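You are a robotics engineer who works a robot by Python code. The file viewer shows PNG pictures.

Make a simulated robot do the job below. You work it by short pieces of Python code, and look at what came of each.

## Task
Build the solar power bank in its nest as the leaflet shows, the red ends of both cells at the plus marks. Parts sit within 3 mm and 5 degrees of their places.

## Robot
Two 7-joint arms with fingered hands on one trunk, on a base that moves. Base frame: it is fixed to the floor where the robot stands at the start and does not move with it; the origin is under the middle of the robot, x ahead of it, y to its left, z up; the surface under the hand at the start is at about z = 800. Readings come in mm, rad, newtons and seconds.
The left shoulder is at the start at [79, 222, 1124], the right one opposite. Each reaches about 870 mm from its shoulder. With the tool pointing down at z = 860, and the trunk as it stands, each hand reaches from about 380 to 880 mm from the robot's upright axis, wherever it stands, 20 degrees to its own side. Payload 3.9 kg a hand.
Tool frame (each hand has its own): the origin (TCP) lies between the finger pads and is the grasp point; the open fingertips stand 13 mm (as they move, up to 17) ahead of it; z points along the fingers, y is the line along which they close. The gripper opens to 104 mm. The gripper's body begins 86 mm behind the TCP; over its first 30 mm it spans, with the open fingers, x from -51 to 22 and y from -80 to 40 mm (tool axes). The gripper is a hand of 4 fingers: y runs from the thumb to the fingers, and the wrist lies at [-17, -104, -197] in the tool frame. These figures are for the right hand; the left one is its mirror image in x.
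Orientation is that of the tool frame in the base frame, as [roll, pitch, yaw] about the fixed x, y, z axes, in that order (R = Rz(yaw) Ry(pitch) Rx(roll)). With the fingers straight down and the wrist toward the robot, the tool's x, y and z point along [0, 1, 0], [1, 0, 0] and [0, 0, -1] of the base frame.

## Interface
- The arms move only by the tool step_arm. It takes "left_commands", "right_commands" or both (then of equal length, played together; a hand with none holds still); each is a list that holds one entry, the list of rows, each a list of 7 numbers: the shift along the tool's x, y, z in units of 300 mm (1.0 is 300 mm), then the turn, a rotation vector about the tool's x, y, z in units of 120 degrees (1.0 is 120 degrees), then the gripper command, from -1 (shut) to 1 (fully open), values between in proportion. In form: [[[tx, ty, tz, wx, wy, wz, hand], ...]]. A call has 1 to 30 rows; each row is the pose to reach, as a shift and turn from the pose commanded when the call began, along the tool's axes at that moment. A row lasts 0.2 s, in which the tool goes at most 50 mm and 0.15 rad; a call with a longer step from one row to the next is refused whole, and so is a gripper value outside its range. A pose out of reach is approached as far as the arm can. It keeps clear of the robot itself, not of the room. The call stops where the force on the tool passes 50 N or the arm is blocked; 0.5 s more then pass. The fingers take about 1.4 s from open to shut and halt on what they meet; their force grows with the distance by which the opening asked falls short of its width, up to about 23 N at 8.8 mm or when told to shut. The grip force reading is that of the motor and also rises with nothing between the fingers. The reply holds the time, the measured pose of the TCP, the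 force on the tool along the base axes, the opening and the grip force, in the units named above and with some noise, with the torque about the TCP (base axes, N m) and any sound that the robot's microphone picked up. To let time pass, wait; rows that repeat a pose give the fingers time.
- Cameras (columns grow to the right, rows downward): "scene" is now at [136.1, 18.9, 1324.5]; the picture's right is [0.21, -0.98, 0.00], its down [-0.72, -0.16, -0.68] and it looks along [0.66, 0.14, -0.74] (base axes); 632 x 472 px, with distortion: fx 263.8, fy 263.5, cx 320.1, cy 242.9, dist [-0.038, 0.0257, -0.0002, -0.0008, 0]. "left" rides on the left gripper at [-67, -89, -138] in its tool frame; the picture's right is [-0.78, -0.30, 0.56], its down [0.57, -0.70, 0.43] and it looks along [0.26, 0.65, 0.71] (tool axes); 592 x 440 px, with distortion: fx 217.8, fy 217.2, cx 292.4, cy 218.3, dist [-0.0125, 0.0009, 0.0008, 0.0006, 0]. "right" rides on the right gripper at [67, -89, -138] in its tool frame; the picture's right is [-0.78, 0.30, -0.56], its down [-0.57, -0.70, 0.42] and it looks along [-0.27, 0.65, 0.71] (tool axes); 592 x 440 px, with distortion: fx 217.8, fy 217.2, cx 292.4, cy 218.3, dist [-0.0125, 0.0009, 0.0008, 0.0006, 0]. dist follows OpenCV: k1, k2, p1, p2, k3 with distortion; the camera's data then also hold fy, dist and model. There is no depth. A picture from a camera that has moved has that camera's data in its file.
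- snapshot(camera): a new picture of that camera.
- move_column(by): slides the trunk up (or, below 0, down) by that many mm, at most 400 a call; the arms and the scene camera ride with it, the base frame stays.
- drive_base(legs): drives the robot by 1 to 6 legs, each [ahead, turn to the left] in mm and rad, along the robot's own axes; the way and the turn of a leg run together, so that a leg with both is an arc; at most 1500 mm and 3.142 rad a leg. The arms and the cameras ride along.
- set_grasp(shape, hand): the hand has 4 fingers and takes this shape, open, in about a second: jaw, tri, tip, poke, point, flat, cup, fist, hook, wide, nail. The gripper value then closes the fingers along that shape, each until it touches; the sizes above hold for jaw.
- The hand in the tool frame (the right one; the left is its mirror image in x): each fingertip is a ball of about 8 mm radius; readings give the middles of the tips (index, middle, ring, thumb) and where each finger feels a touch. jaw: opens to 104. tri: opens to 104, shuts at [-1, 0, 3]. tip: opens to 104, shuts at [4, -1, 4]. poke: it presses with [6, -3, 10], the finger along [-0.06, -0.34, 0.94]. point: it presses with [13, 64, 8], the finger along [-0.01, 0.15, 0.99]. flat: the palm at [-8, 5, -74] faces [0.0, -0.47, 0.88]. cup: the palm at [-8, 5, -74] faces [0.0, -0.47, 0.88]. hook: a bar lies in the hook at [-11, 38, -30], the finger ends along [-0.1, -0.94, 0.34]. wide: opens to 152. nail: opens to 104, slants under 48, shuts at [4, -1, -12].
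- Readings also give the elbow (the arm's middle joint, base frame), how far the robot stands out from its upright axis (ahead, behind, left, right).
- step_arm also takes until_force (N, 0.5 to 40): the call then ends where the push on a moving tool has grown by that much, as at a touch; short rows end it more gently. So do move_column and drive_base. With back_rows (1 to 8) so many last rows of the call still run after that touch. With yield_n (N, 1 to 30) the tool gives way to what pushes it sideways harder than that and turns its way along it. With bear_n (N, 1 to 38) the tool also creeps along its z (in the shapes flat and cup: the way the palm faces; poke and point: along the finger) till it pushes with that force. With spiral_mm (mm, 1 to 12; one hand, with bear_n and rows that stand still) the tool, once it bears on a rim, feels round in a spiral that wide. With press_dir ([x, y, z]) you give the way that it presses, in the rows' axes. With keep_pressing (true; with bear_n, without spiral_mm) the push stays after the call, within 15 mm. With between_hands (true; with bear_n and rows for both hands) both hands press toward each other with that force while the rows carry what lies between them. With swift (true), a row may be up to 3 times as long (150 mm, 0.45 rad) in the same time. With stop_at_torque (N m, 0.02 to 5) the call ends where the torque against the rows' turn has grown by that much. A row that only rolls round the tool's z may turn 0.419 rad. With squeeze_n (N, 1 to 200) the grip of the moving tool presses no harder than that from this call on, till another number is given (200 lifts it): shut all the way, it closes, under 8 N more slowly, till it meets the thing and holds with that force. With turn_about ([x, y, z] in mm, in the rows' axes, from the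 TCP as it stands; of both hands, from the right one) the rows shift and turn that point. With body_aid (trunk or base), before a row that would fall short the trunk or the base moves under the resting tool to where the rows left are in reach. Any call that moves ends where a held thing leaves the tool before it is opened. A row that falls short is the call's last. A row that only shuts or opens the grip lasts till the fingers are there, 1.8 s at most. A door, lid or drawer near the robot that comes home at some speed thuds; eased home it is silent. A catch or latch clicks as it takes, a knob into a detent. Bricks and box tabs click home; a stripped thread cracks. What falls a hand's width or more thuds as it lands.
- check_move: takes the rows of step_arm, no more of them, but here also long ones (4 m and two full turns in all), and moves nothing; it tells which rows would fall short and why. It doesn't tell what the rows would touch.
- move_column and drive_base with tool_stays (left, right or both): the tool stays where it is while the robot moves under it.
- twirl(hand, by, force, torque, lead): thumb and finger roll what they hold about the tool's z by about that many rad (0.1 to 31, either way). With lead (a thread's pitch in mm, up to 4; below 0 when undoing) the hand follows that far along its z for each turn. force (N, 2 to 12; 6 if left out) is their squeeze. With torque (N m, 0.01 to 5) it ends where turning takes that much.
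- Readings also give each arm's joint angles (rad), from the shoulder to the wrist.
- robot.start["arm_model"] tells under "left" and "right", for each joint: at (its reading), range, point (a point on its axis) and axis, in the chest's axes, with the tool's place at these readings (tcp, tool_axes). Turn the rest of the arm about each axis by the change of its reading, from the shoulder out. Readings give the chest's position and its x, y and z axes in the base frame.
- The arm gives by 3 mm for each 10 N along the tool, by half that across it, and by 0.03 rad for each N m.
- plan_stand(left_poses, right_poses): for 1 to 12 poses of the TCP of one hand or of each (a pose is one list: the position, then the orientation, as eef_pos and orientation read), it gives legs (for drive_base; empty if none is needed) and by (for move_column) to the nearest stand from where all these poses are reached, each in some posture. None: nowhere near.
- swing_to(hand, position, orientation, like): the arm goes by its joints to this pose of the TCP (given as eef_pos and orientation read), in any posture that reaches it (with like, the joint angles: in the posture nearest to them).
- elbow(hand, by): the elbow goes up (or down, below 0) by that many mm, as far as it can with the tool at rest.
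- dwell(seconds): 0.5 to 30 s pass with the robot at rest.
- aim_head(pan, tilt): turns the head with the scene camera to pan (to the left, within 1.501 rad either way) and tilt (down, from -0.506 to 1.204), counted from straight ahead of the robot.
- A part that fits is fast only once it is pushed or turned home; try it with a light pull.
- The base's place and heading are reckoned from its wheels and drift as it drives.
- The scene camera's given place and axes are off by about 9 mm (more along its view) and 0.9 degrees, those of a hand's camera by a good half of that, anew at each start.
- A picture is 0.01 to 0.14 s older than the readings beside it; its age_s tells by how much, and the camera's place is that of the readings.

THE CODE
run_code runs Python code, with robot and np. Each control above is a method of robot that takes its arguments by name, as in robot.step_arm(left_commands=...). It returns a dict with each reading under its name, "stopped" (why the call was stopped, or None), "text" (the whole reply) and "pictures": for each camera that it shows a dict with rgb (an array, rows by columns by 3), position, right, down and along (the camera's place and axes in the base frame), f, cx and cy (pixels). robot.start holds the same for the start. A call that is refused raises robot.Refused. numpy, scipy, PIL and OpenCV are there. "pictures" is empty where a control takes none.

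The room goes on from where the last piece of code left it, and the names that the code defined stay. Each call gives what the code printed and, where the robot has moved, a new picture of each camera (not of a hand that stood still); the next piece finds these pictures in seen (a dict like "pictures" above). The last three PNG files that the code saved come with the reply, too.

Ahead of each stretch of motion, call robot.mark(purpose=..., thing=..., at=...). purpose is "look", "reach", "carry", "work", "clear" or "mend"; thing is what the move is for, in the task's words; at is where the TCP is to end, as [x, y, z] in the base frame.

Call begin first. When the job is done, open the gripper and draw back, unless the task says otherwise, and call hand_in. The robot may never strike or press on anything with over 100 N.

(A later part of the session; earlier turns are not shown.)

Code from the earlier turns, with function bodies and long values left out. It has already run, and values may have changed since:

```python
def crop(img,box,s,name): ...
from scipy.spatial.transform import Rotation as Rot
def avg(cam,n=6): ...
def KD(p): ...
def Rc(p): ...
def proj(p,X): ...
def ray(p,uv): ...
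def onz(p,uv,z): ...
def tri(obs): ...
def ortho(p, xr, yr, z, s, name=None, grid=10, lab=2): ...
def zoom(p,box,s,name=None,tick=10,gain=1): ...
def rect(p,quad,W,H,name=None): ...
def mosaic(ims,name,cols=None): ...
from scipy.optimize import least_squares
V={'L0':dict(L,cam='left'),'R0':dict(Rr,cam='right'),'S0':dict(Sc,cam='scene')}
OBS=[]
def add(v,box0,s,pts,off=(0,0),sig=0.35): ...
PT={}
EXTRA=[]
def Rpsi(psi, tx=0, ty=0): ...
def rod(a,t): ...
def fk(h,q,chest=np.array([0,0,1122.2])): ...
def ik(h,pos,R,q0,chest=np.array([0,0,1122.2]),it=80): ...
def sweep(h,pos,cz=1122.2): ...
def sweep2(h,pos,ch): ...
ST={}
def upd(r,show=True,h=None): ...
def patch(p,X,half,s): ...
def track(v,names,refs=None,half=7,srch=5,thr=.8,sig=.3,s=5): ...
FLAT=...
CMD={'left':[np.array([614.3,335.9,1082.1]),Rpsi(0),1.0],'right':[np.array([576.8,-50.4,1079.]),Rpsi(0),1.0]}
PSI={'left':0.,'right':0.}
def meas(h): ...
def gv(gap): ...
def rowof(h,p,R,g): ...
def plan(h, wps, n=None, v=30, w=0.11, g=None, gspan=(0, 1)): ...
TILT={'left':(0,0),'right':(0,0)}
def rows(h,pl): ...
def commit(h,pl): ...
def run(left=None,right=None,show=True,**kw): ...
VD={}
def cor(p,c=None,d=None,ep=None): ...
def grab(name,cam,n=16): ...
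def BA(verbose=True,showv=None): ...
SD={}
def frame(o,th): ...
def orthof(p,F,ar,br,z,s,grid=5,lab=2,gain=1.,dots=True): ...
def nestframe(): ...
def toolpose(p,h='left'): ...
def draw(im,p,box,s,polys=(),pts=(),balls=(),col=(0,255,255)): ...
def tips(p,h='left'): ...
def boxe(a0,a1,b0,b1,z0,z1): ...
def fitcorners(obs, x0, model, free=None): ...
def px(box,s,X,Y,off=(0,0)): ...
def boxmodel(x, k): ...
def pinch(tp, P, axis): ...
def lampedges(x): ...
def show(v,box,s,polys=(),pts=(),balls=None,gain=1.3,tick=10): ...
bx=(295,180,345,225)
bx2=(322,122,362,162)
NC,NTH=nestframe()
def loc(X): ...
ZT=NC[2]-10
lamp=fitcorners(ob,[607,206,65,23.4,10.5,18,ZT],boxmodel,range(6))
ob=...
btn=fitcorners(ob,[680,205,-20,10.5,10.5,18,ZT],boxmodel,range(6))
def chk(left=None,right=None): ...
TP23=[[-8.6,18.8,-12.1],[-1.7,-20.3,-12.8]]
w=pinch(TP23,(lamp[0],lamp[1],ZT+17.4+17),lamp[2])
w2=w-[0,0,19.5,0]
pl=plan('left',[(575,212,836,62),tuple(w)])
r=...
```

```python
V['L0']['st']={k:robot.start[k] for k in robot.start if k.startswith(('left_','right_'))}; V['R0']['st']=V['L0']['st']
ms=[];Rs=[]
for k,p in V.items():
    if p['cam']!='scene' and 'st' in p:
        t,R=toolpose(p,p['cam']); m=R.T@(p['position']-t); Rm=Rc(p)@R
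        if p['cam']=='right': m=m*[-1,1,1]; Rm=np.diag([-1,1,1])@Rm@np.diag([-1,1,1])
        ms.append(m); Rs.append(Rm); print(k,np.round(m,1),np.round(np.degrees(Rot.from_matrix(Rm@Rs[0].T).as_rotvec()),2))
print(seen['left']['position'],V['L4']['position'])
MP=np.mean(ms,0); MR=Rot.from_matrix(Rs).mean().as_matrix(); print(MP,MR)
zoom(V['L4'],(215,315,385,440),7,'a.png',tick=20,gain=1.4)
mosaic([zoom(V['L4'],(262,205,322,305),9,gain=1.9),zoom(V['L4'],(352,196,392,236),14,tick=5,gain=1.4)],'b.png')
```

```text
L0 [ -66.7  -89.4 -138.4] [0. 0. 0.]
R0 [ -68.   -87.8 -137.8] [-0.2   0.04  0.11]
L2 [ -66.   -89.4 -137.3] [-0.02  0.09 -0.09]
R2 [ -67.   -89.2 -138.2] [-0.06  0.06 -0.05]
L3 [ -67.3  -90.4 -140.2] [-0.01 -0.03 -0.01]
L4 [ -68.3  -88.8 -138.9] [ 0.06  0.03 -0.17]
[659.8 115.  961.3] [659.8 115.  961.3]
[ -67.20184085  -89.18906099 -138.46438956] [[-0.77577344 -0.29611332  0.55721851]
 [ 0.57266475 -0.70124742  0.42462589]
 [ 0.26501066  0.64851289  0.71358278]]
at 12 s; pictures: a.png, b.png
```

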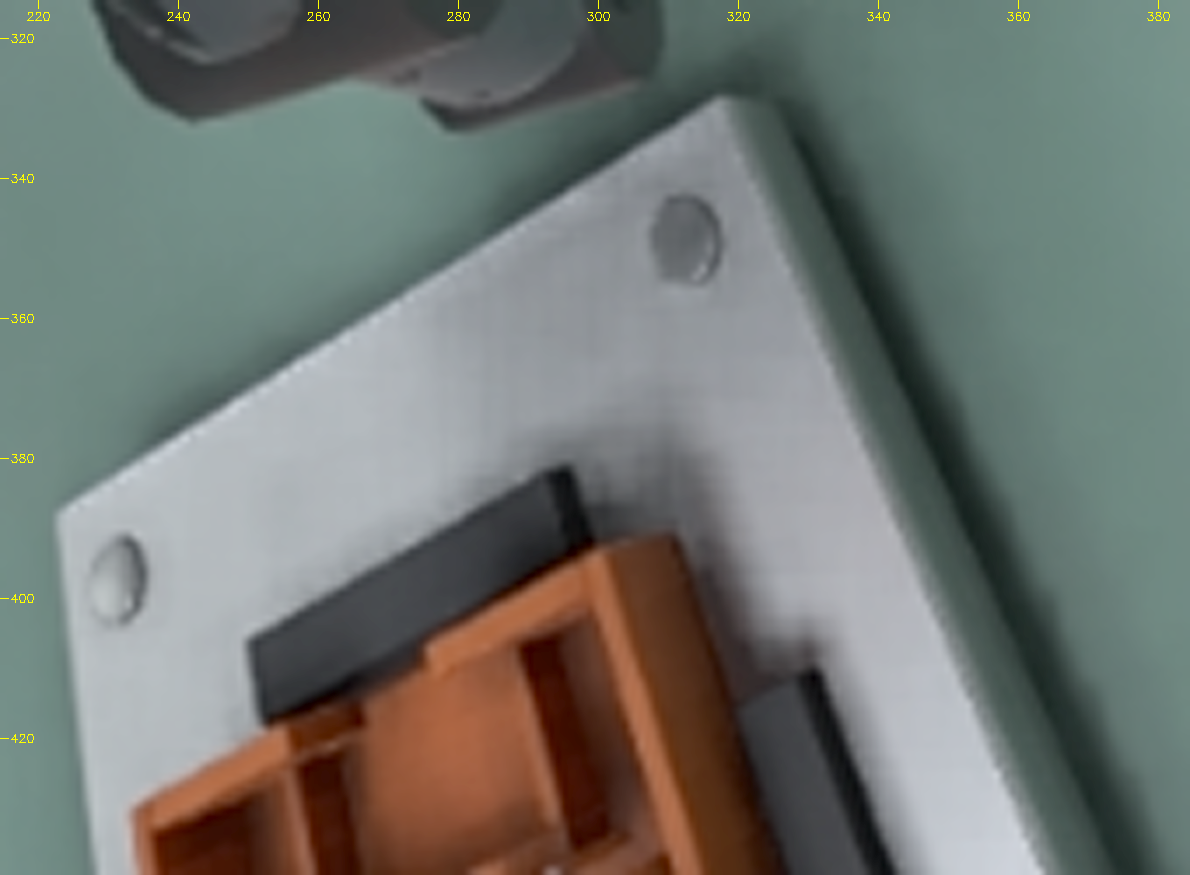

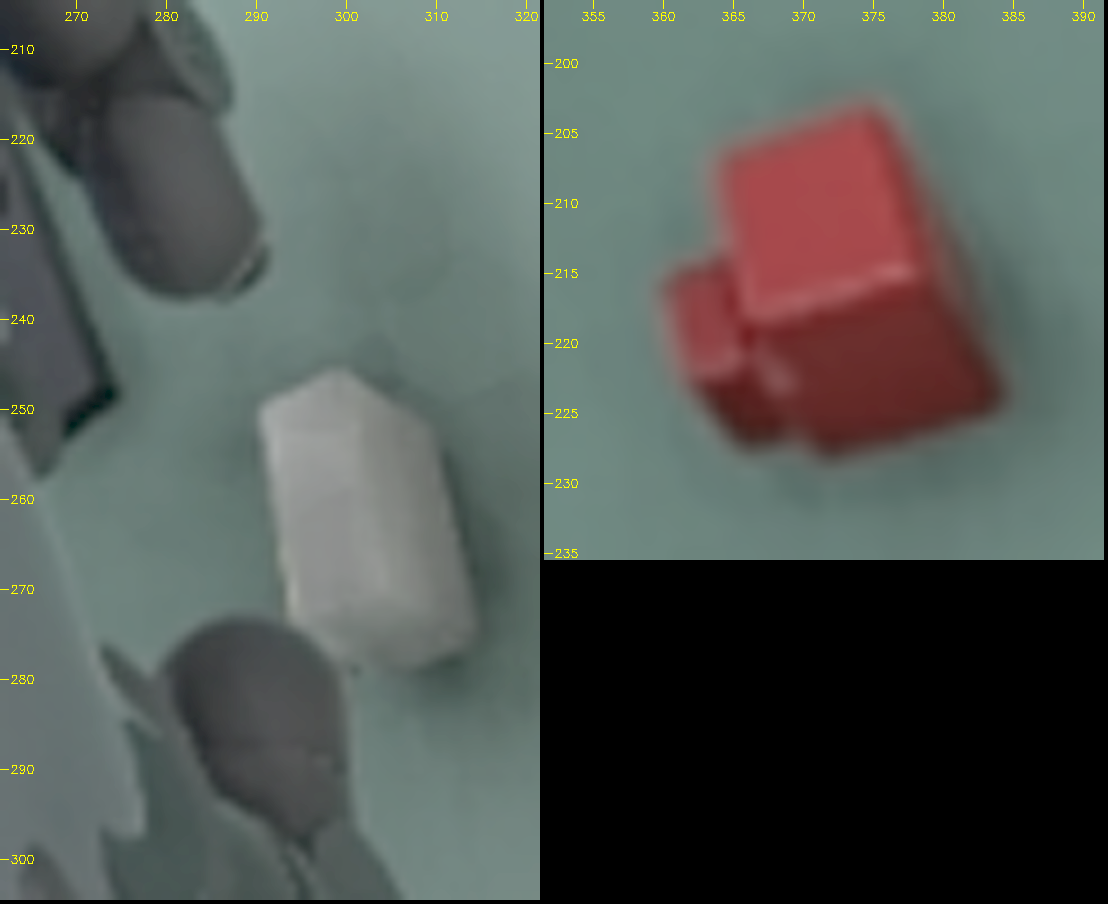

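```python
MP=np.array([-67.1,-89.1,-138.3])
MX=np.diag([-1.,1,1])
def fuse(p):
    if p['cam']=='scene' or 'st' not in p or p.get('fused'): return
    t,R=toolpose(p,p['cam']); m,Rm=(MP,MR) if p['cam']=='left' else (MX@MP,MX@MR@MX)
    p['position']=(p['position']+t+R@m)/2
    p['right'],p['down'],p['along']=Rot.from_matrix([Rc(p),Rm@R.T]).mean().as_matrix(); p['fused']=True
for p in V.values(): fuse(p)
def grab(name,cam,n=16):
    p=avg(cam,n); p.pop('raw'); p['cam']=cam; p['name']=name; p['st']=dict(ST); fuse(p); V[name]=p; return p
def toolpose2(p):
    q=cor(p,np.zeros(6)); R=Rc(q).T@MR; return q['position']-R@MP,R
def toolcam(c=None):
    p=dict(V['L2']); p['name']='tool'; p['position']=MP; p['right'],p['down'],p['along']=MR; return cor(p,c)
def tips(p,h='left'):
    t,R=toolpose2(p); return t+np.array(p['st'][h+'_fingertips'])@R.T
FO=[([-9.4,22.4,-12.1],(281.6,229.4)),([-1.5,-25.1,-12.5],(289.3,283.5)),([-9.3,21.4,-12.1],(282,230.2)),([-0.8,-22.9,-13.4],(288.6,281.7))]
EXTRA.append(lambda D,C: ((proj(toolcam(C['left']),[f[0] for f in FO])-[f[1] for f in FO])/1.2).ravel())
add('L4',(215,315),7,dict(pFL=(724,95),pNL=(55,513),sFL=(686,240),sNL=(118,580),shFL=(603,545),shNL=(132,808),winF=(422,646),winN=(284,724)))
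add('L4',(262,205),9,dict(lb1=(340,366),lb4=(257,407)),sig=.4); add('L3',(295,180),16,dict(lb1=(211,168),lb4=(130,304)),sig=.4)
add('L4',(352,196),14,dict(bt1=(876,97),bt2=(920,274),bt3=(750,322),bt4=(711,156),bt5=(1012,407)),off=(544,0),sig=.4)
add('L3',(322,122),14,dict(bt1=(1030,143),bt2=(1147,165),bt3=(1072,270),bt4=(957,244),bt5=(1231,326)),off=(804,0),sig=.4)
nm=BA(showv=['L2','L3','L4'])
NC,NTH=nestframe(); print(NC,NTH); FS=frame(NC,NTH); ZT=NC[2]-10
for n in ['lb1','lb4','bt1','bt2','bt3','bt4','bt5','mFL']: print(n,np.round(PT[n],1))
print(np.round(proj(toolcam(),[f[0] for f in FO])-[f[1] for f in FO],1))
b4=(262,205)
ob=[('L3',px(bx,16,211,168),(1,-1,1)),('L3',px(bx,16,517,254),(-1,-1,1)),('L3',px(bx,16,436,400),(-1,1,1)),('L3',px(bx,16,130,304),(1,1,1)),('L3',px(bx,16,637,412),(-1,-1,0)),
    ('L4',px(b4,9,340,366),(1,-1,1)),('L4',px(b4,9,257,407),(1,1,1)),('L4',px(b4,9,434,428),(1,-1,0)),('L4',px(b4,9,479,640),(-1,-1,0))]
lamp=fitcorners(ob,lamp[:6].tolist()+[ZT],boxmodel,range(6))
mosaic([show('L4',(260,205,340,300),10,lampedges(lamp))],'a.png')
t,R=toolpose2(V['L4']); print('tool',t,'lamp top in tool',R.T@(np.array([lamp[0],lamp[1],ZT+lamp[5]])-t))
```

```text
left [ 0.26 -0.89 -6.04] [ 0.04  0.44 -0.59] sd [0.52 0.55 0.95] [0.13 0.1  0.1 ]
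right [-0.73  2.88  1.31] [ 0.09 -0.11 -0.48] sd [1.22 0.98 1.3 ] [0.12 0.16 0.11]
scene [ 3.05 -4.99  4.65] [-0.57  0.78 -0.1 ] sd [1.75 1.74 1.53] [0.16 0.16 0.13]
L2 rms 0.21 d [-0.6  0.  -0.5] [-0.02  0.05 -0.05] {'mNL': [0.9, 0.1]}
L3 rms 0.13 d [0.5 0.3 0.1] [ 0.02 -0.01 -0.04] {}
L4 rms 0.14 d [-0.1 -0.   0.3] [0.01 0.01 0.02] {}
[540.70028604  56.61783033 810.96404781] -2.700977129028399
lb1 [615.  221.7 817.4]
lb4 [605.5 224.2 817.5]
bt1 [684.9 207.8 817.1]
bt2 [679.7 197.2 817.5]
bt3 [671.7 201.5 816.9]
bt4 [676.4 211.7 816.9]
bt5 [680.3 197.3 799.7]
mFL [589.1 340.4 803.1]
[[-0.2 -0. ]
 [ 0.7  0.9]
 [-0.3  0.1]
 [-0.9  0.1]]
fit [606.96 211.23  73.42  23.67   9.82  16.79 800.96] res [ 0.3 -0.2  0.  -0.  -0.3  0.1  0.2 -0.2  0.2 -1.   0.   0.3 -0.  -0.  -0.8 -0.4 -0.5  0.4]
tool [601.8695813  211.42350833 823.55741486] lamp top in tool [-5.09043426  0.33221411  5.7921206 ]
at 12 s; pictures: a.png
```

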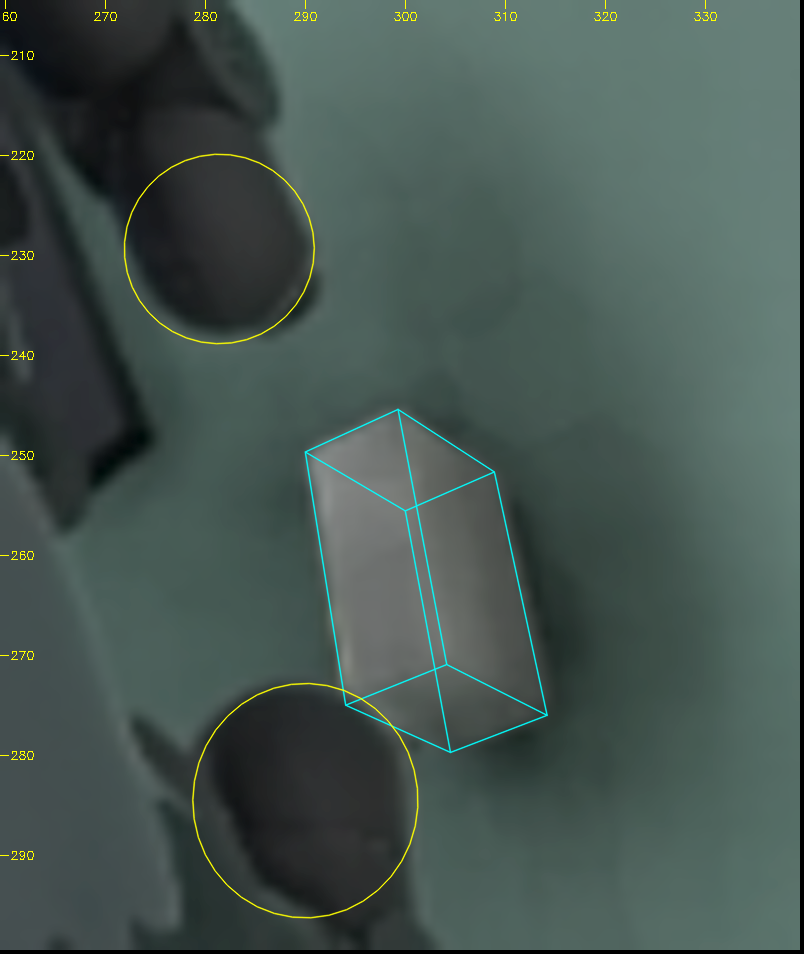

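```python
def rel(h,d,dpsi=0,tool=False):
    d=np.asarray(d,float)
    if tool: d=CMD[h][1]@d
    return tuple(CMD[h][0]+d)+(PSI[h]+dpsi,)+tuple(TILT[h])
def grip(h,g,n=1,**kw):
    q=np.array(rel(h,[0,0,0])); return run(**{h:[(q,g)]*n},**kw)
robot.mark(purpose='reach',thing='lamp',at=[602.5,212.3,802.5])
r=run(plan('left',[rel('left',[0,1.1,20.8],tool=True)],n=4),until_force=4)
if not r['stopped']:
    r=grip('left',-1,squeeze_n=7)
    p=grab('L5','left'); print(r['left_fingertips'])
    mosaic([show('L5',(255,200,335,300),10,lampedges(lamp),gain=1.8)],'a.png')
```

```text
left t 13.5 pos [602.5, 212.6, 802.0] psi 83.7 z [-0.003  0.002 -1.   ] F [0.2, 0.0, 0.1] T [0.0, 0.01, 0.01] gap 33.0 gf 0.1 stop None
   | left joints allow a turn about the tool's z of: [2.269, -0.175]
   meas-cmd left [-0.4  0.4 -0.4] [ 0.11  0.16 -0.19] tips [-9.4, 22.4, -12.1] [-1.5, -25.1, -12.5] q [1.082, 1.012, -1.407, 2.093, 1.021, -1.929, 2.78]
left t 14.8 pos [602.6, 212.6, 801.7] psi 83.7 z [-0.003  0.002 -1.   ] F [0.5, -0.5, 0.6] T [-0.03, -0.03, 0.02] gap 20.0 gf 6.9 stop None
   | left_mean force: [0.2, -0.01, 0.13] | left_touch: [[-6.7, 10.3, -9.7], -, -, [-2.1, -12.5, -13.0]] | right_mean force: [-0.34, 0.11, -0.15] | left joints allow a turn about the tool's z of: [2.269, -0.175]
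   meas-cmd left [-0.3  0.4 -0.7] [ 0.11  0.16 -0.19] tips [-8.7, 15.9, -12.3] [-0.4, -19.5, -13.9] q [1.08, 1.012, -1.407, 2.091, 1.021, -1.929, 2.779]
[[-8.7, 15.9, -12.3], [10.7, -3.3, -50.8], [29.2, -7.1, -57.6], [-0.4, -19.5, -13.9]]
at 15 s; pictures: scene, left, a.png
```

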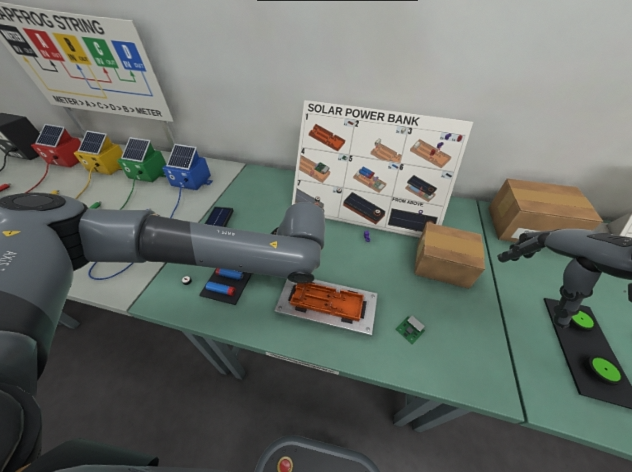

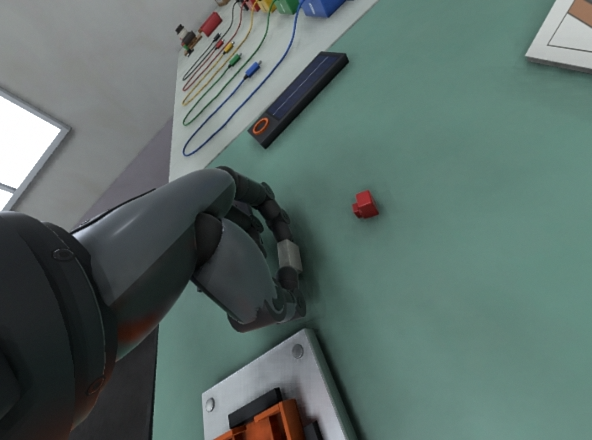

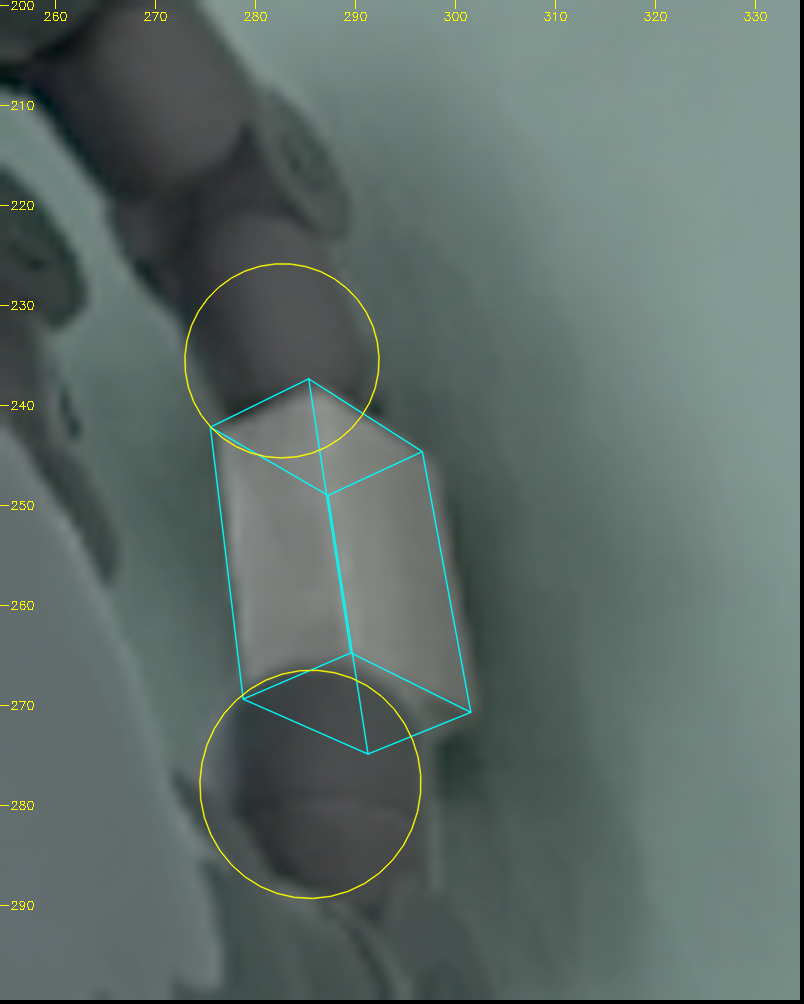

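```python
def place_pose(ptool,ang_tool,P,ang):
    # ptool: a point of the held part in the tool frame, ang_tool: part axis minus psi
    psi=ang-ang_tool; return np.append(np.asarray(P,float)-Rpsi(psi)@np.asarray(ptool,float),psi)
t,R=toolpose2(V['L5']); lt=R.T@(np.array([lamp[0],lamp[1],ZT+lamp[5]])-t); print(lt)
lt=np.array([-4.7,-1.2,lt[2]])
w=place_pose(lt,-10.3,FS((0,65.5,14.4+5+16.8)),NTH); print(w)
c=CMD['left'][0]
pl=plan('left',[(c[0],c[1],c[2]+18,PSI['left']),(575,170,842,45),(w[0]+2,w[1]+4,841,w[3]+4),tuple(w)],v=22); print(len(pl))
if chk(pl):
    robot.mark(purpose='carry',thing='lamp',at=list(w[:3]-[0,0,13]))
    r=run(pl)
    p=grab('L6','left'); track('L6',FLAT[:12]+['cF1','cF2','cN1','cN2','rib'])
    mosaic([show('L6',(255,215,345,310),12,gain=1.5,balls=[])],'a.png')
```

```text
[ -4.96902793  -0.77060312 -15.65442814]
[544.35481014 126.86247553 831.50961967   7.59902287]
15
['every row is in reach']
left t 18.1 pos [544.1, 128.5, 830.7] psi 7.6 z [ 0.  0. -1.] F [0.2, -0.1, -0.1] T [0.0, 0.0, 0.02] gap 19.0 gf 7.3 stop None
   | left_touch: [[-7.1, 10.6, -9.3], -, -, [-1.3, -13.0, -13.2]] | left joints allow a turn about the tool's z of: [4.712, -0.524]
   meas-cmd left [-0.3  1.6 -0.8] [ 0.   -0.02  0.03] tips [-9.2, 15.2, -12.0] [-0.2, -19.3, -13.0] q [0.606, 1.134, -1.134, 2.513, 0.319, -1.555, 1.599]
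L6 pNL 0.99 (-0.0 0.2); pFR 0.99 (-0.7 2.0); sFR 0.92 (-0.6 1.5); plusF 0.98 (-0.5 1.0); plusN 0.98 (-0.0 0.9); minF 0.94 (-0.5 0.7); minN 0.93 (-0.1 0.6); rib 0.83 (-1.0 -3.4)
at 18 s; pictures: scene, left, a.png
```

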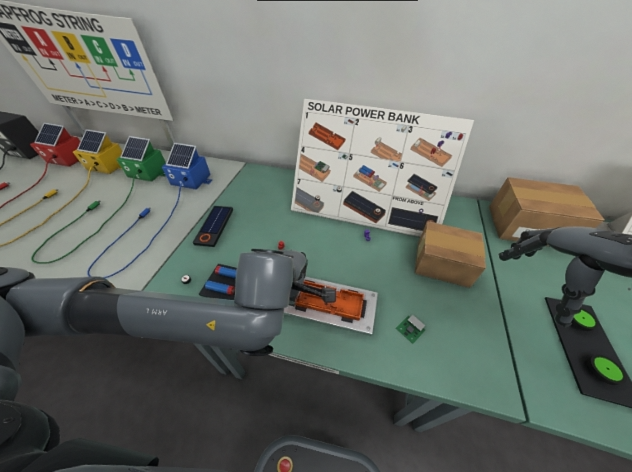

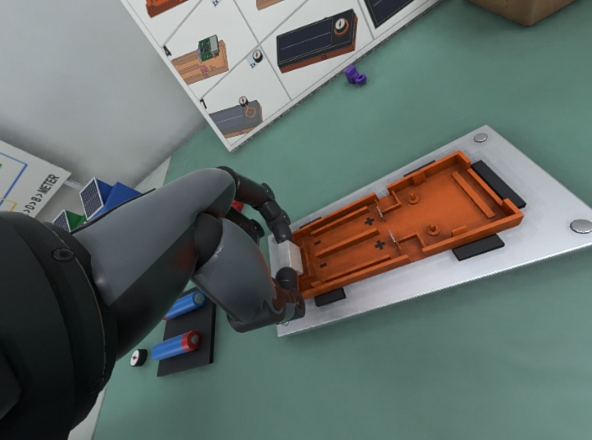

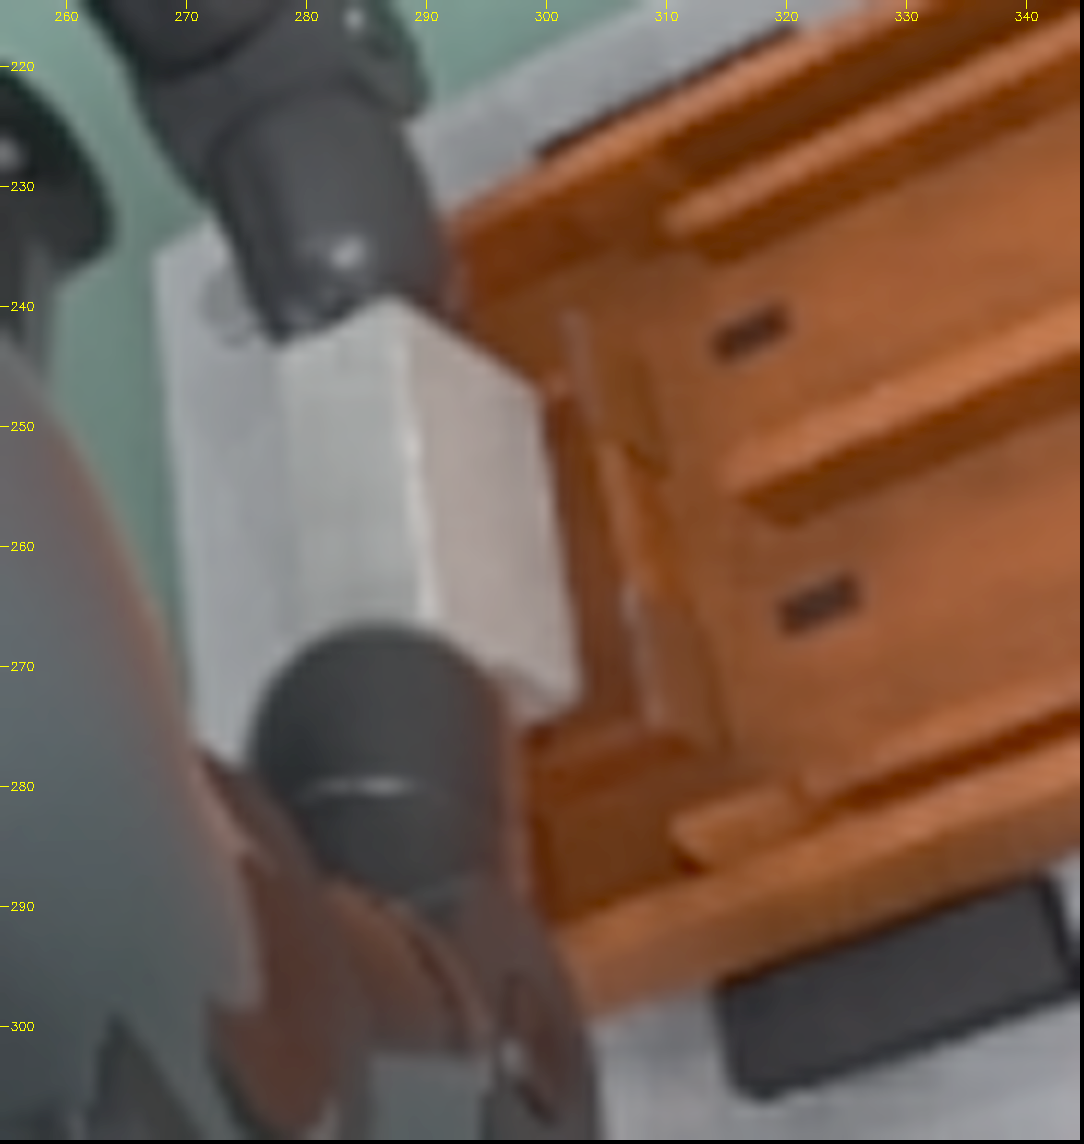

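```python
def drop(v,*ns): OBS[:]=[o for o in OBS if not(o[0]==v and o[1] in ns)]
drop('L6','rib')
b6=(255,215,345,310)
add('L6',b6,12,dict(minF=(751,333),minN=(819,604),cF1=(571,312),cN1=(628,585),cN2=(655,729)))
nm=BA(showv=['L4','L6'])
NC,NTH=nestframe(); print(NC,NTH); FS=frame(NC,NTH); ZT=NC[2]-10
def shell_edges():
    E=[]
    E+=[[(a,b,14.5) for a,b in [(8.5,75),(28.8,75),(28.8,-12.8)]],[(a,b,14.5) for a,b in [(-8.5,75),(-28.8,75),(-28.8,-12.8)]],[(a,b,14.5) for a,b in [(8.5,75),(8.5,72.5),(26.4,72.5),(26.4,-12.8),(28.8,-12.8)]],[(a,b,14.5) for a,b in [(-8.5,75),(-8.5,72.5),(-26.4,72.5),(-26.4,-12.8),(-28.8,-12.8)]]]
    E+=[[(a,b,9.4) for a,b in [(12.5,72.5),(12.5,60),(-12.5,60),(-12.5,72.5)]]]
    for s in(-1,1):
        E+=[[(s*a,b,14.5) for a,b in [(28.8,-21.8),(28.8,-75),(16.5,-75),(16.5,-72.5),(26.4,-72.5),(26.4,-21.8),(28.8,-21.8)]]]
        E+=[[(s*a,b,9.4) for a,b in [(26.4,-11.1),(14.1,-11.1),(14.1,-23.5),(26.4,-23.5)]]]
        E+=[[(s*6,57.6,14.2),(s*16,57.6,14.2)],[(s*6,-9.2,14.2),(s*16,-9.2,14.2)],[(s*14,-34.5,2.5),(s*14,-34.5,11)]]
    return [FS(e) for e in E]
def box6(x,k):
    # x: cx,cy,cz(top centre),theta,tilt_a,tilt_b,la,lb,h
    Rm=rod([0,0,1.],np.radians(x[3]))@Rot.from_rotvec(np.radians([x[4],x[5],0])).as_matrix()
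    return np.array(x[:3])+Rm@np.array([k[0]*x[6]/2,k[1]*x[7]/2,(k[2]-1)*x[8]])
def box6e(x): return [[box6(x,k) for k in e] for e in boxe(-1,1,-1,1,0,1)]
t,R=toolpose2(V['L6']); c0=t+R@lt
ob=[('L6',px(b6,12,398,296),(1,-1,1)),('L6',px(b6,12,538,386),(1,-1,0)),('L6',px(b6,12,584,708),(-1,-1,0)),('L6',px(b6,12,279,347),(1,1,1))]
x=fitcorners(ob,list(c0)+[-2.7,0,0,23.6,9.7,16.8],box6,[0,1,3,4,5])
print('top',np.round(loc(x[:3]),2),'bottom corners',np.round([loc(box6(x,k)) for k in [(1,-1,0),(-1,-1,0)]],2),'ang',x[3]-NTH)
mosaic([show('L6',(265,225,335,295),11,box6e(x)+shell_edges(),gain=1.5,balls=[]),show('L3',(380,230,440,340),9,shell_edges(),balls=[])],'a.png')
mosaic([show('L6',(370,140,530,270),8,shell_edges(),balls=[])],'b.png')
```

```text
left [ 0.39 -1.07 -6.13] [ 0.02  0.42 -0.58] sd [0.5  0.53 0.9 ] [0.12 0.1  0.09]
right [-0.89  2.88  1.69] [ 0.1  -0.14 -0.46] sd [1.17 0.95 1.28] [0.12 0.16 0.11]
scene [ 3.4  -4.75  5.13] [-0.56  0.74 -0.09] sd [1.69 1.72 1.47] [0.16 0.16 0.12]
L4 rms 0.14 d [-0.   0.1  0.2] [ 0.01 -0.    0.02] {}
L6 rms 0.13 d [-0.2 -0.5  0.6] [-0.04 -0.02 -0.01] {}
[540.80875412  56.85909196 810.75152935] -2.7018891479542493
fit [540.96 121.21 847.35  -5.1   -0.97   1.11  23.6    9.7   16.8 ] res [ 0.   0.  -0.  -0.  -0.1 -0.1  0.1  0.2]
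top [-2.88 64.28 36.6 ] bottom corners [[  8.37  58.67  19.66]
 [-15.21  59.66  20.12]] ang -2.398813605729578
at 18 s; pictures: a.png, b.png
```

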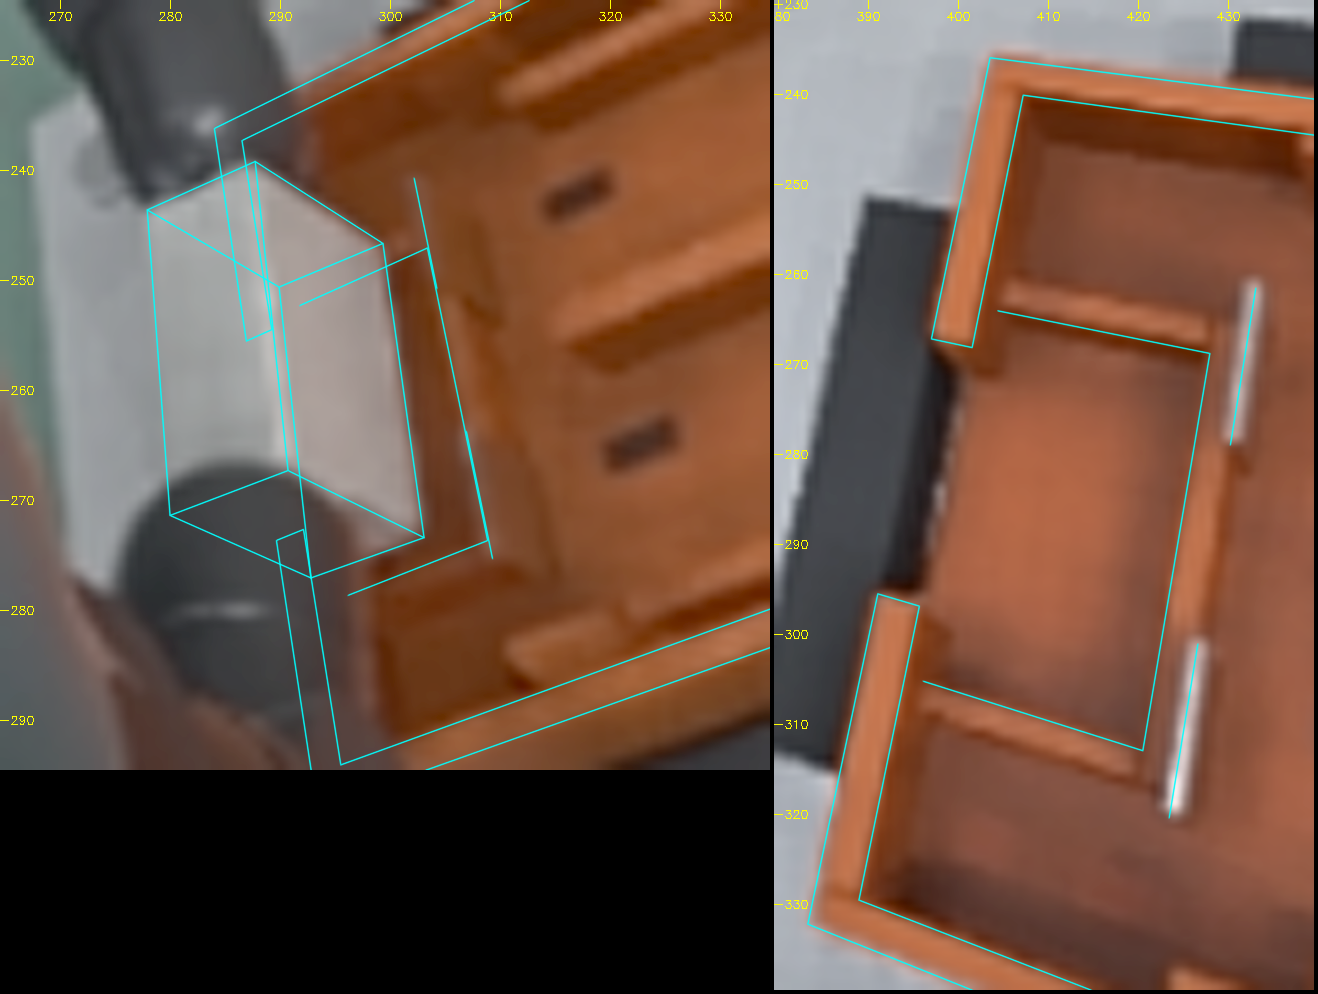

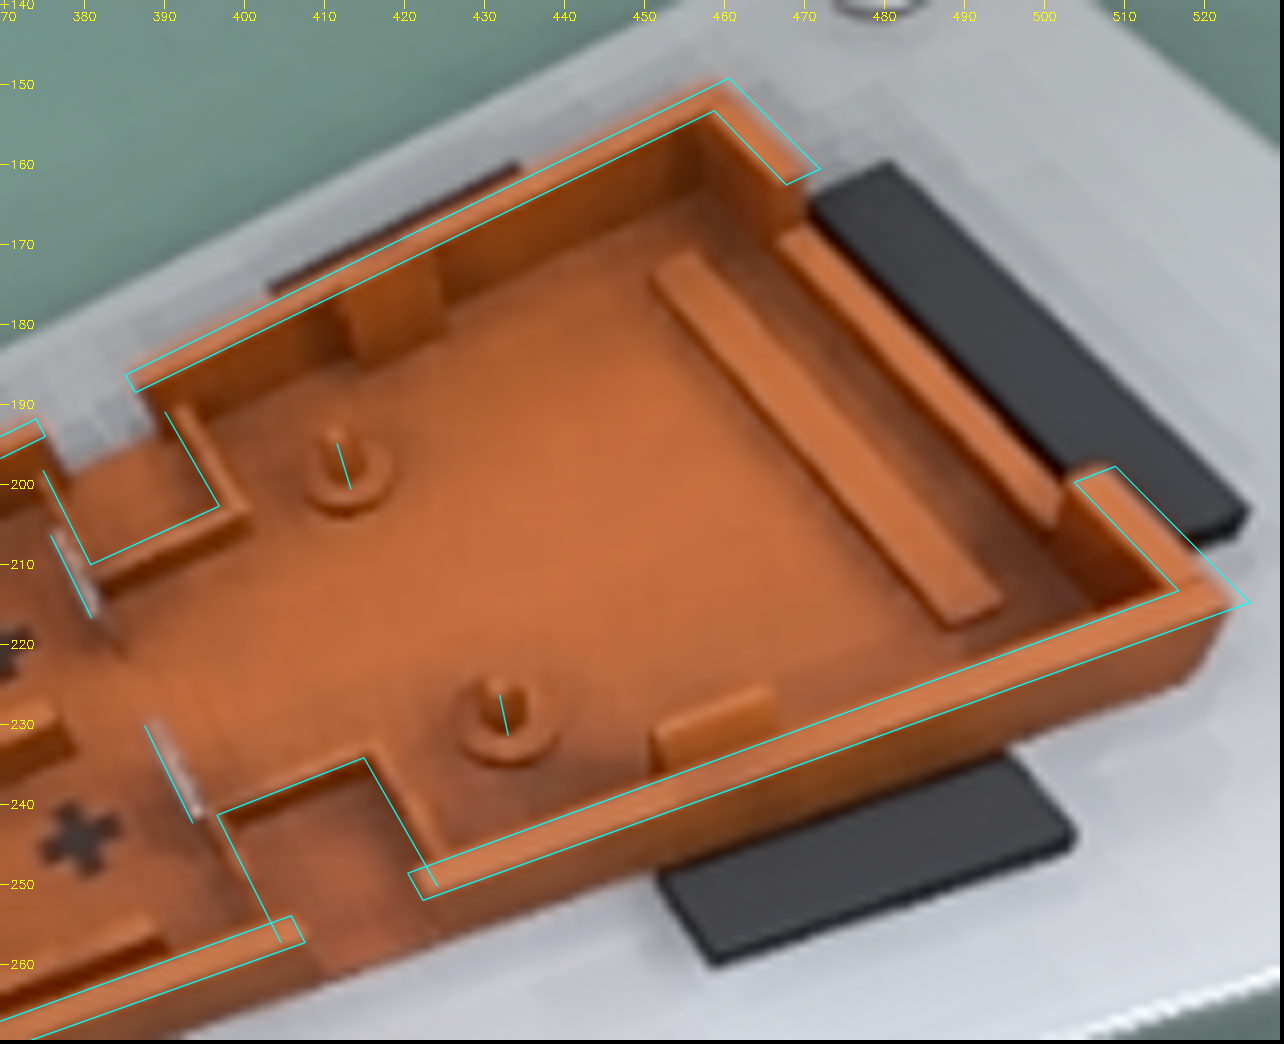

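```python
import re
def touches(txt,h='left'):
    l=[x for x in txt.split('\n') if x.startswith(h+'_touch')]
    return [np.array(eval(m)) for m in re.findall(r'\[[-\d., ]+\]',l[0])] if l else []
def fitheld(v,obs,x0,model,free,con):
    x0=np.array(x0,float); q=cor(V[v]); t,R=toolpose2(V[v])
    def f(y):
        x=x0.copy(); x[free]=y
        return np.concatenate([(proj(q,model(x,k))-np.array(uv))/.3 for _,uv,k in obs]+[np.atleast_1d(con(x,R.T@(x[:3]-t)))])
    s=least_squares(f,x0[free]); x=x0.copy(); x[free]=s.x; print('fit',np.round(x,2),'res',np.round(s.fun,1),'in tool',np.round(R.T@(x[:3]-t),2)); return x
x=fitheld('L6',ob,x,box6,[0,1,2,3,4,5],lambda x,c:[(c[1]+1.2+(c[0]+4.2)*(-0.23))/.2,x[4]/3,x[5]/3])
bot=loc(box6(x,(0,0,0))); print('bottom centre',bot,'ang',x[3]-NTH); t,R=toolpose2(V['L6']); print(t-CMD['left'][0])
def moveheld(h,Pnow,Pto,dpsi,t):
    # shift of the TCP so that point Pnow goes to Pto while the hand turns by dpsi
    tn=np.asarray(Pto)-rod([0,0,1.],np.radians(dpsi))@(np.asarray(Pnow)-t); return rel(h,tn-t,dpsi)
```

```text
fit [542.35 122.28 845.42  -5.    -1.27   1.71  23.6    9.7   16.8 ] res [ 0.2  0.3 -0.2  0.2 -1.1 -1.7  1.1  0.7 -0.6 -0.4  0.6] in tool [ -5.09  -1.53 -13.72]
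bottom centre [-2.06382324 65.07106516 17.88156603] ang -2.2964757748838887
[-1.16382009  0.66446706  0.18628969]
at 18 s; pictures: none, as the robot has not moved
```

```python
Pn=FS((-1.8,65.1,17.9))
w1=moveheld('left',Pn,FS((0,65.1,16.2)),2.3,t); w2=moveheld('left',Pn,FS((0,65.1,11.5)),2.3,t)
robot.mark(purpose='carry',thing='lamp',at=list(np.array(w2[:3])-[0,0,5]))
g=CMD['left'][2]
def line(a,b,n,g): return [(np.array(a)+(np.array(b)-np.array(a))*(i+1)/n,g) for i in range(n)]
r=run([(np.array(w1),g)]+line(w1,w2,3,g),until_force=1.5)
p=grab('L7','left'); track('L7',FLAT[:12],refs=['L6'],srch=3)
nm=BA(False); print(VD['L7'])
mosaic([show('L7',b6,12,gain=1.5,balls=[])],'a.png')
```

```text
left t 19.2 pos [544.3, 126.6, 824.3] psi 9.9 z [-0.003  0.002 -1.   ] F [-0.4, 0.2, 0.9] T [-0.01, -0.02, 0.0] gap 18.9 gf 6.6 stop None
   | left_touch: [[-6.2, 9.7, -8.9], -, -, [-2.6, -13.7, -12.2]] | left joints allow a turn about the tool's z of: [4.712, -1.047]
   meas-cmd left [-1.6 -0.2 -0.8] [0.09 0.17 0.02] tips [-9.2, 15.2, -12.0] [-0.2, -19.3, -13.0] q [0.602, 1.105, -1.15, 2.487, 0.3, -1.58, 1.63]
L7 pNL 1.00 (-0.3 -0.6); pFR 1.00 (-0.8 0.1); sFR 0.98 (-0.7 -0.2); plusF 0.99 (-0.6 -0.4); plusN 0.98 (-0.3 -0.5); minF 0.98 (-0.5 -0.6); minN 0.96 (-0.3 -0.6)
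[ 0.1148834   0.24044784  0.30396121 -0.00012379 -0.0003951   0.00032396]
at 19 s; pictures: scene, left, a.png
```

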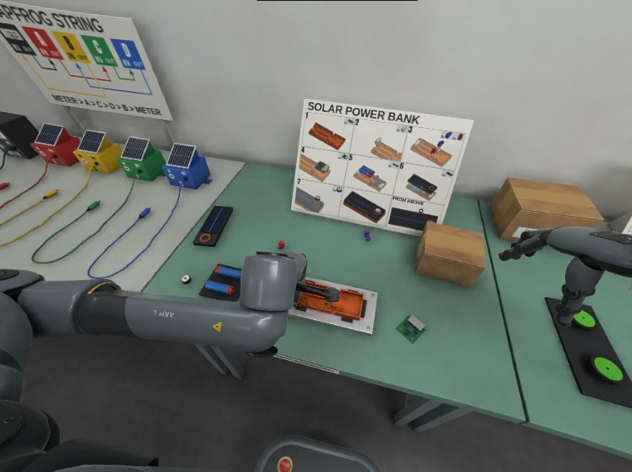

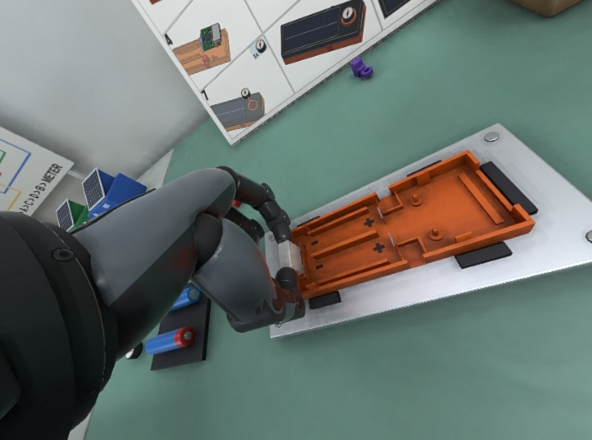

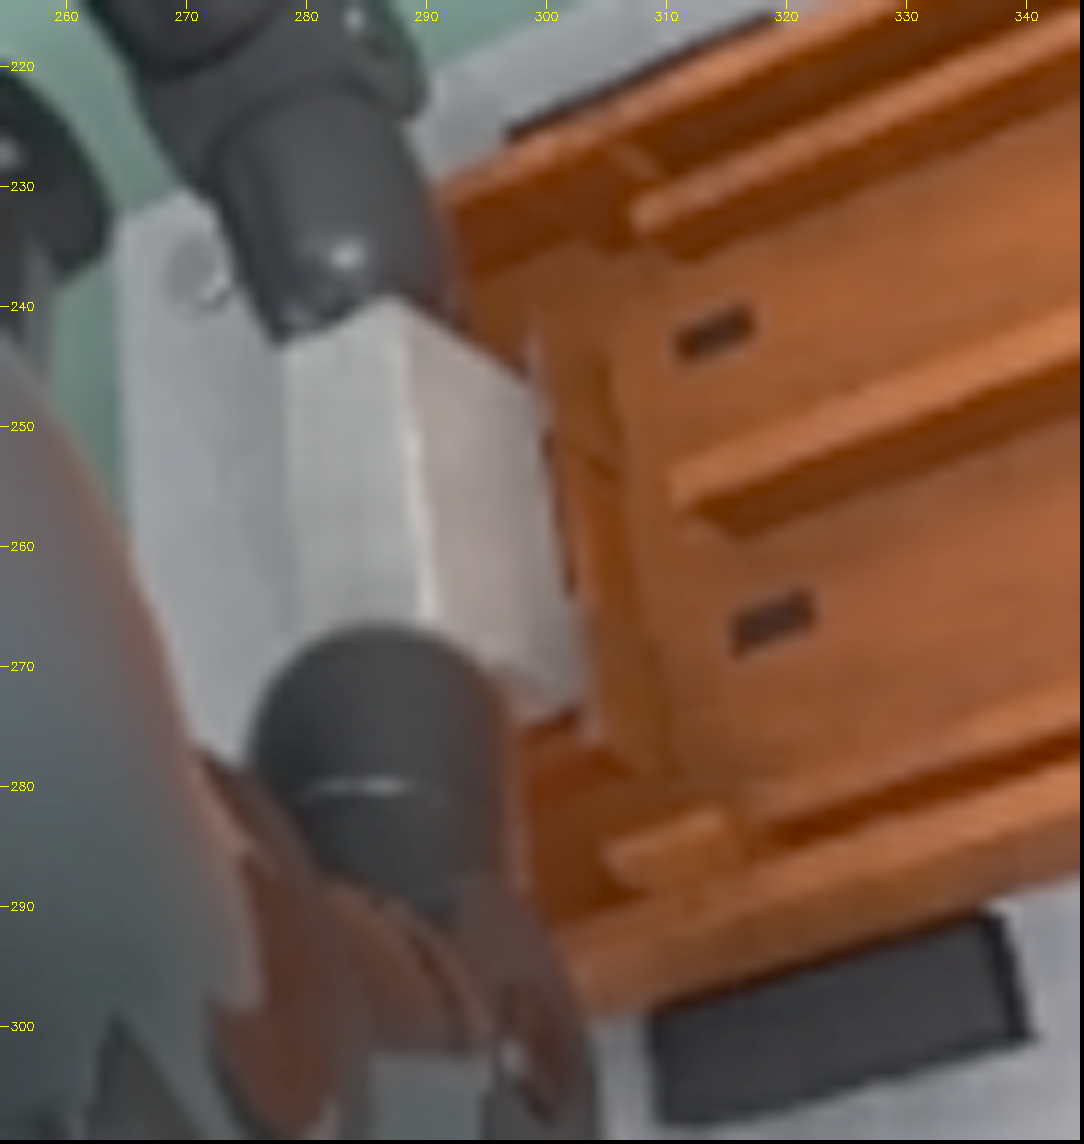

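```python
def carry(x,v0,v1):
    t0,R0=toolpose2(V[v0]); t1,R1=toolpose2(V[v1]); D=R1@R0.T
    y=np.array(x,float); y[:3]=t1+D@(x[:3]-t0); y[3]=x[3]+np.degrees(Rot.from_matrix(D).as_rotvec()[2]); return y
NC,NTH=nestframe(); FS=frame(NC,NTH)
x7=carry(x,'L6','L7'); print(loc(x7[:3]),loc(box6(x7,(0,0,0))),x7[3]-NTH); t,R=toolpose2(V['L7']); print(t-CMD['left'][0])
mosaic([show('L7',(275,230,320,290),16,box6e(x7)+shell_edges(),gain=1.5,balls=[],tick=5)],'a.png')
```

```text
[ 0.84284641 65.01521829 27.93509759] [ 0.34267336 64.64233256 11.14668542] 0.04885929533360844
[-0.7523998   0.02427028 -0.43295386]
at 19 s; pictures: a.png
```

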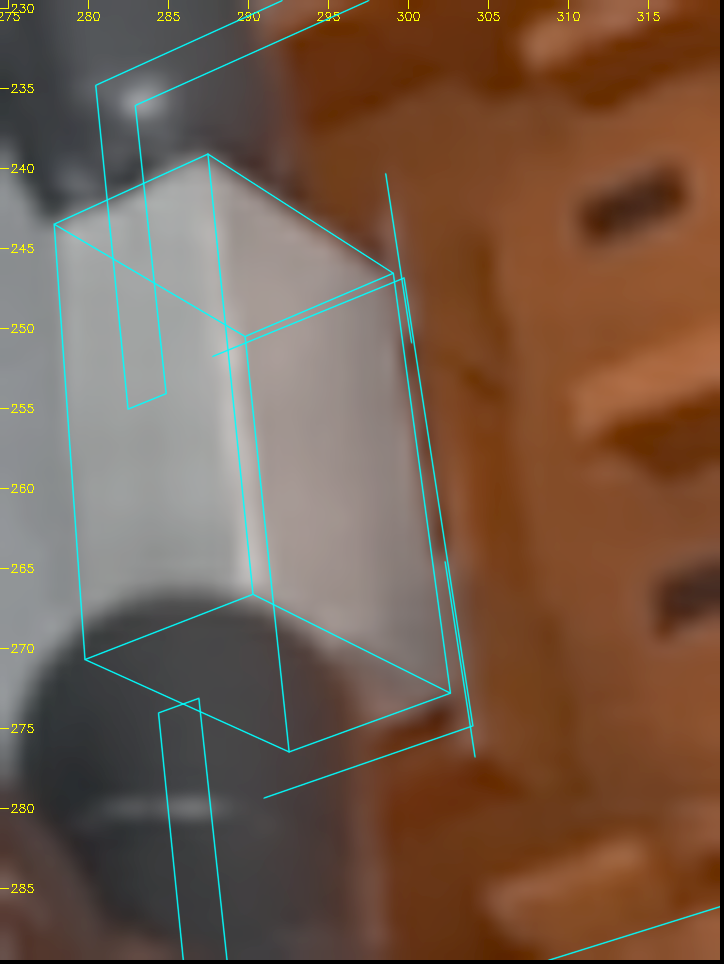

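```python
Pn=FS((0.34,64.64,11.15))
w1=moveheld('left',Pn,FS((0.05,65.7,10.6)),0,t); w2=moveheld('left',Pn,FS((0.05,65.7,2.4)),0,t)
r=run([(np.array(w1),g)]*2+line(w1,w2,6,g),until_force=2)
p=grab('L8','left'); track('L8',FLAT[:12],refs=['L6','L7'],srch=3)
nm=BA(False); NC,NTH=nestframe(); FS=frame(NC,NTH)
x8=carry(x,'L6','L8'); print(loc(x8[:3]),loc(box6(x8,(0,0,0))),x8[3]-NTH); t,R=toolpose2(V['L8'])
mosaic([show('L8',(265,222,320,300),12,box6e(x8)+shell_edges(),gain=1.5,balls=[],tick=5),show('L8',(265,222,320,300),12,gain=1.7,balls=[],tick=5)],'a.png')
```

```text
left t 21.3 pos [544.1, 127.9, 820.5] psi 9.9 z [-0.003  0.002 -1.   ] F [0.4, -0.1, -0.3] T [0.0, 0.0, -0.02] gap 18.9 gf 7.1 stop stopped in row 8 (left hand): the force on the tool changed by as much as was asked; the commanded pose now lies on the row's line, as far along as the tool got
   | left_touch: [[-5.9, 9.5, -9.2], -, -, [-1.2, -13.1, -12.4]] | left joints allow a turn about the tool's z of: [4.712, -1.047] | stopped in row 8 (left hand): the force on the tool changed by as much as was asked; the commanded pose now lies on the row's line, as far along as the tool got
   meas-cmd left [0. 0. 0.] [0.09 0.17 0.02] tips [-9.2, 15.2, -12.0] [-0.2, -19.3, -13.0] q [0.593, 1.105, -1.155, 2.48, 0.288, -1.571, 1.63]
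L8 pNL 1.00 (-0.6 0.7); pFR 1.00 (-0.3 -0.2); sFR 0.98 (-0.3 -0.2); plusF 0.99 (-0.3 0.2); plusN 0.99 (-0.3 0.2); minF 0.98 (-0.3 0.4); minN 0.98 (-0.2 0.4)
[ 0.80690962 65.61536603 23.29417853] [ 0.30690336 65.2422567   6.50576637] 0.07447861245387655
at 21 s; pictures: scene, left, a.png
```

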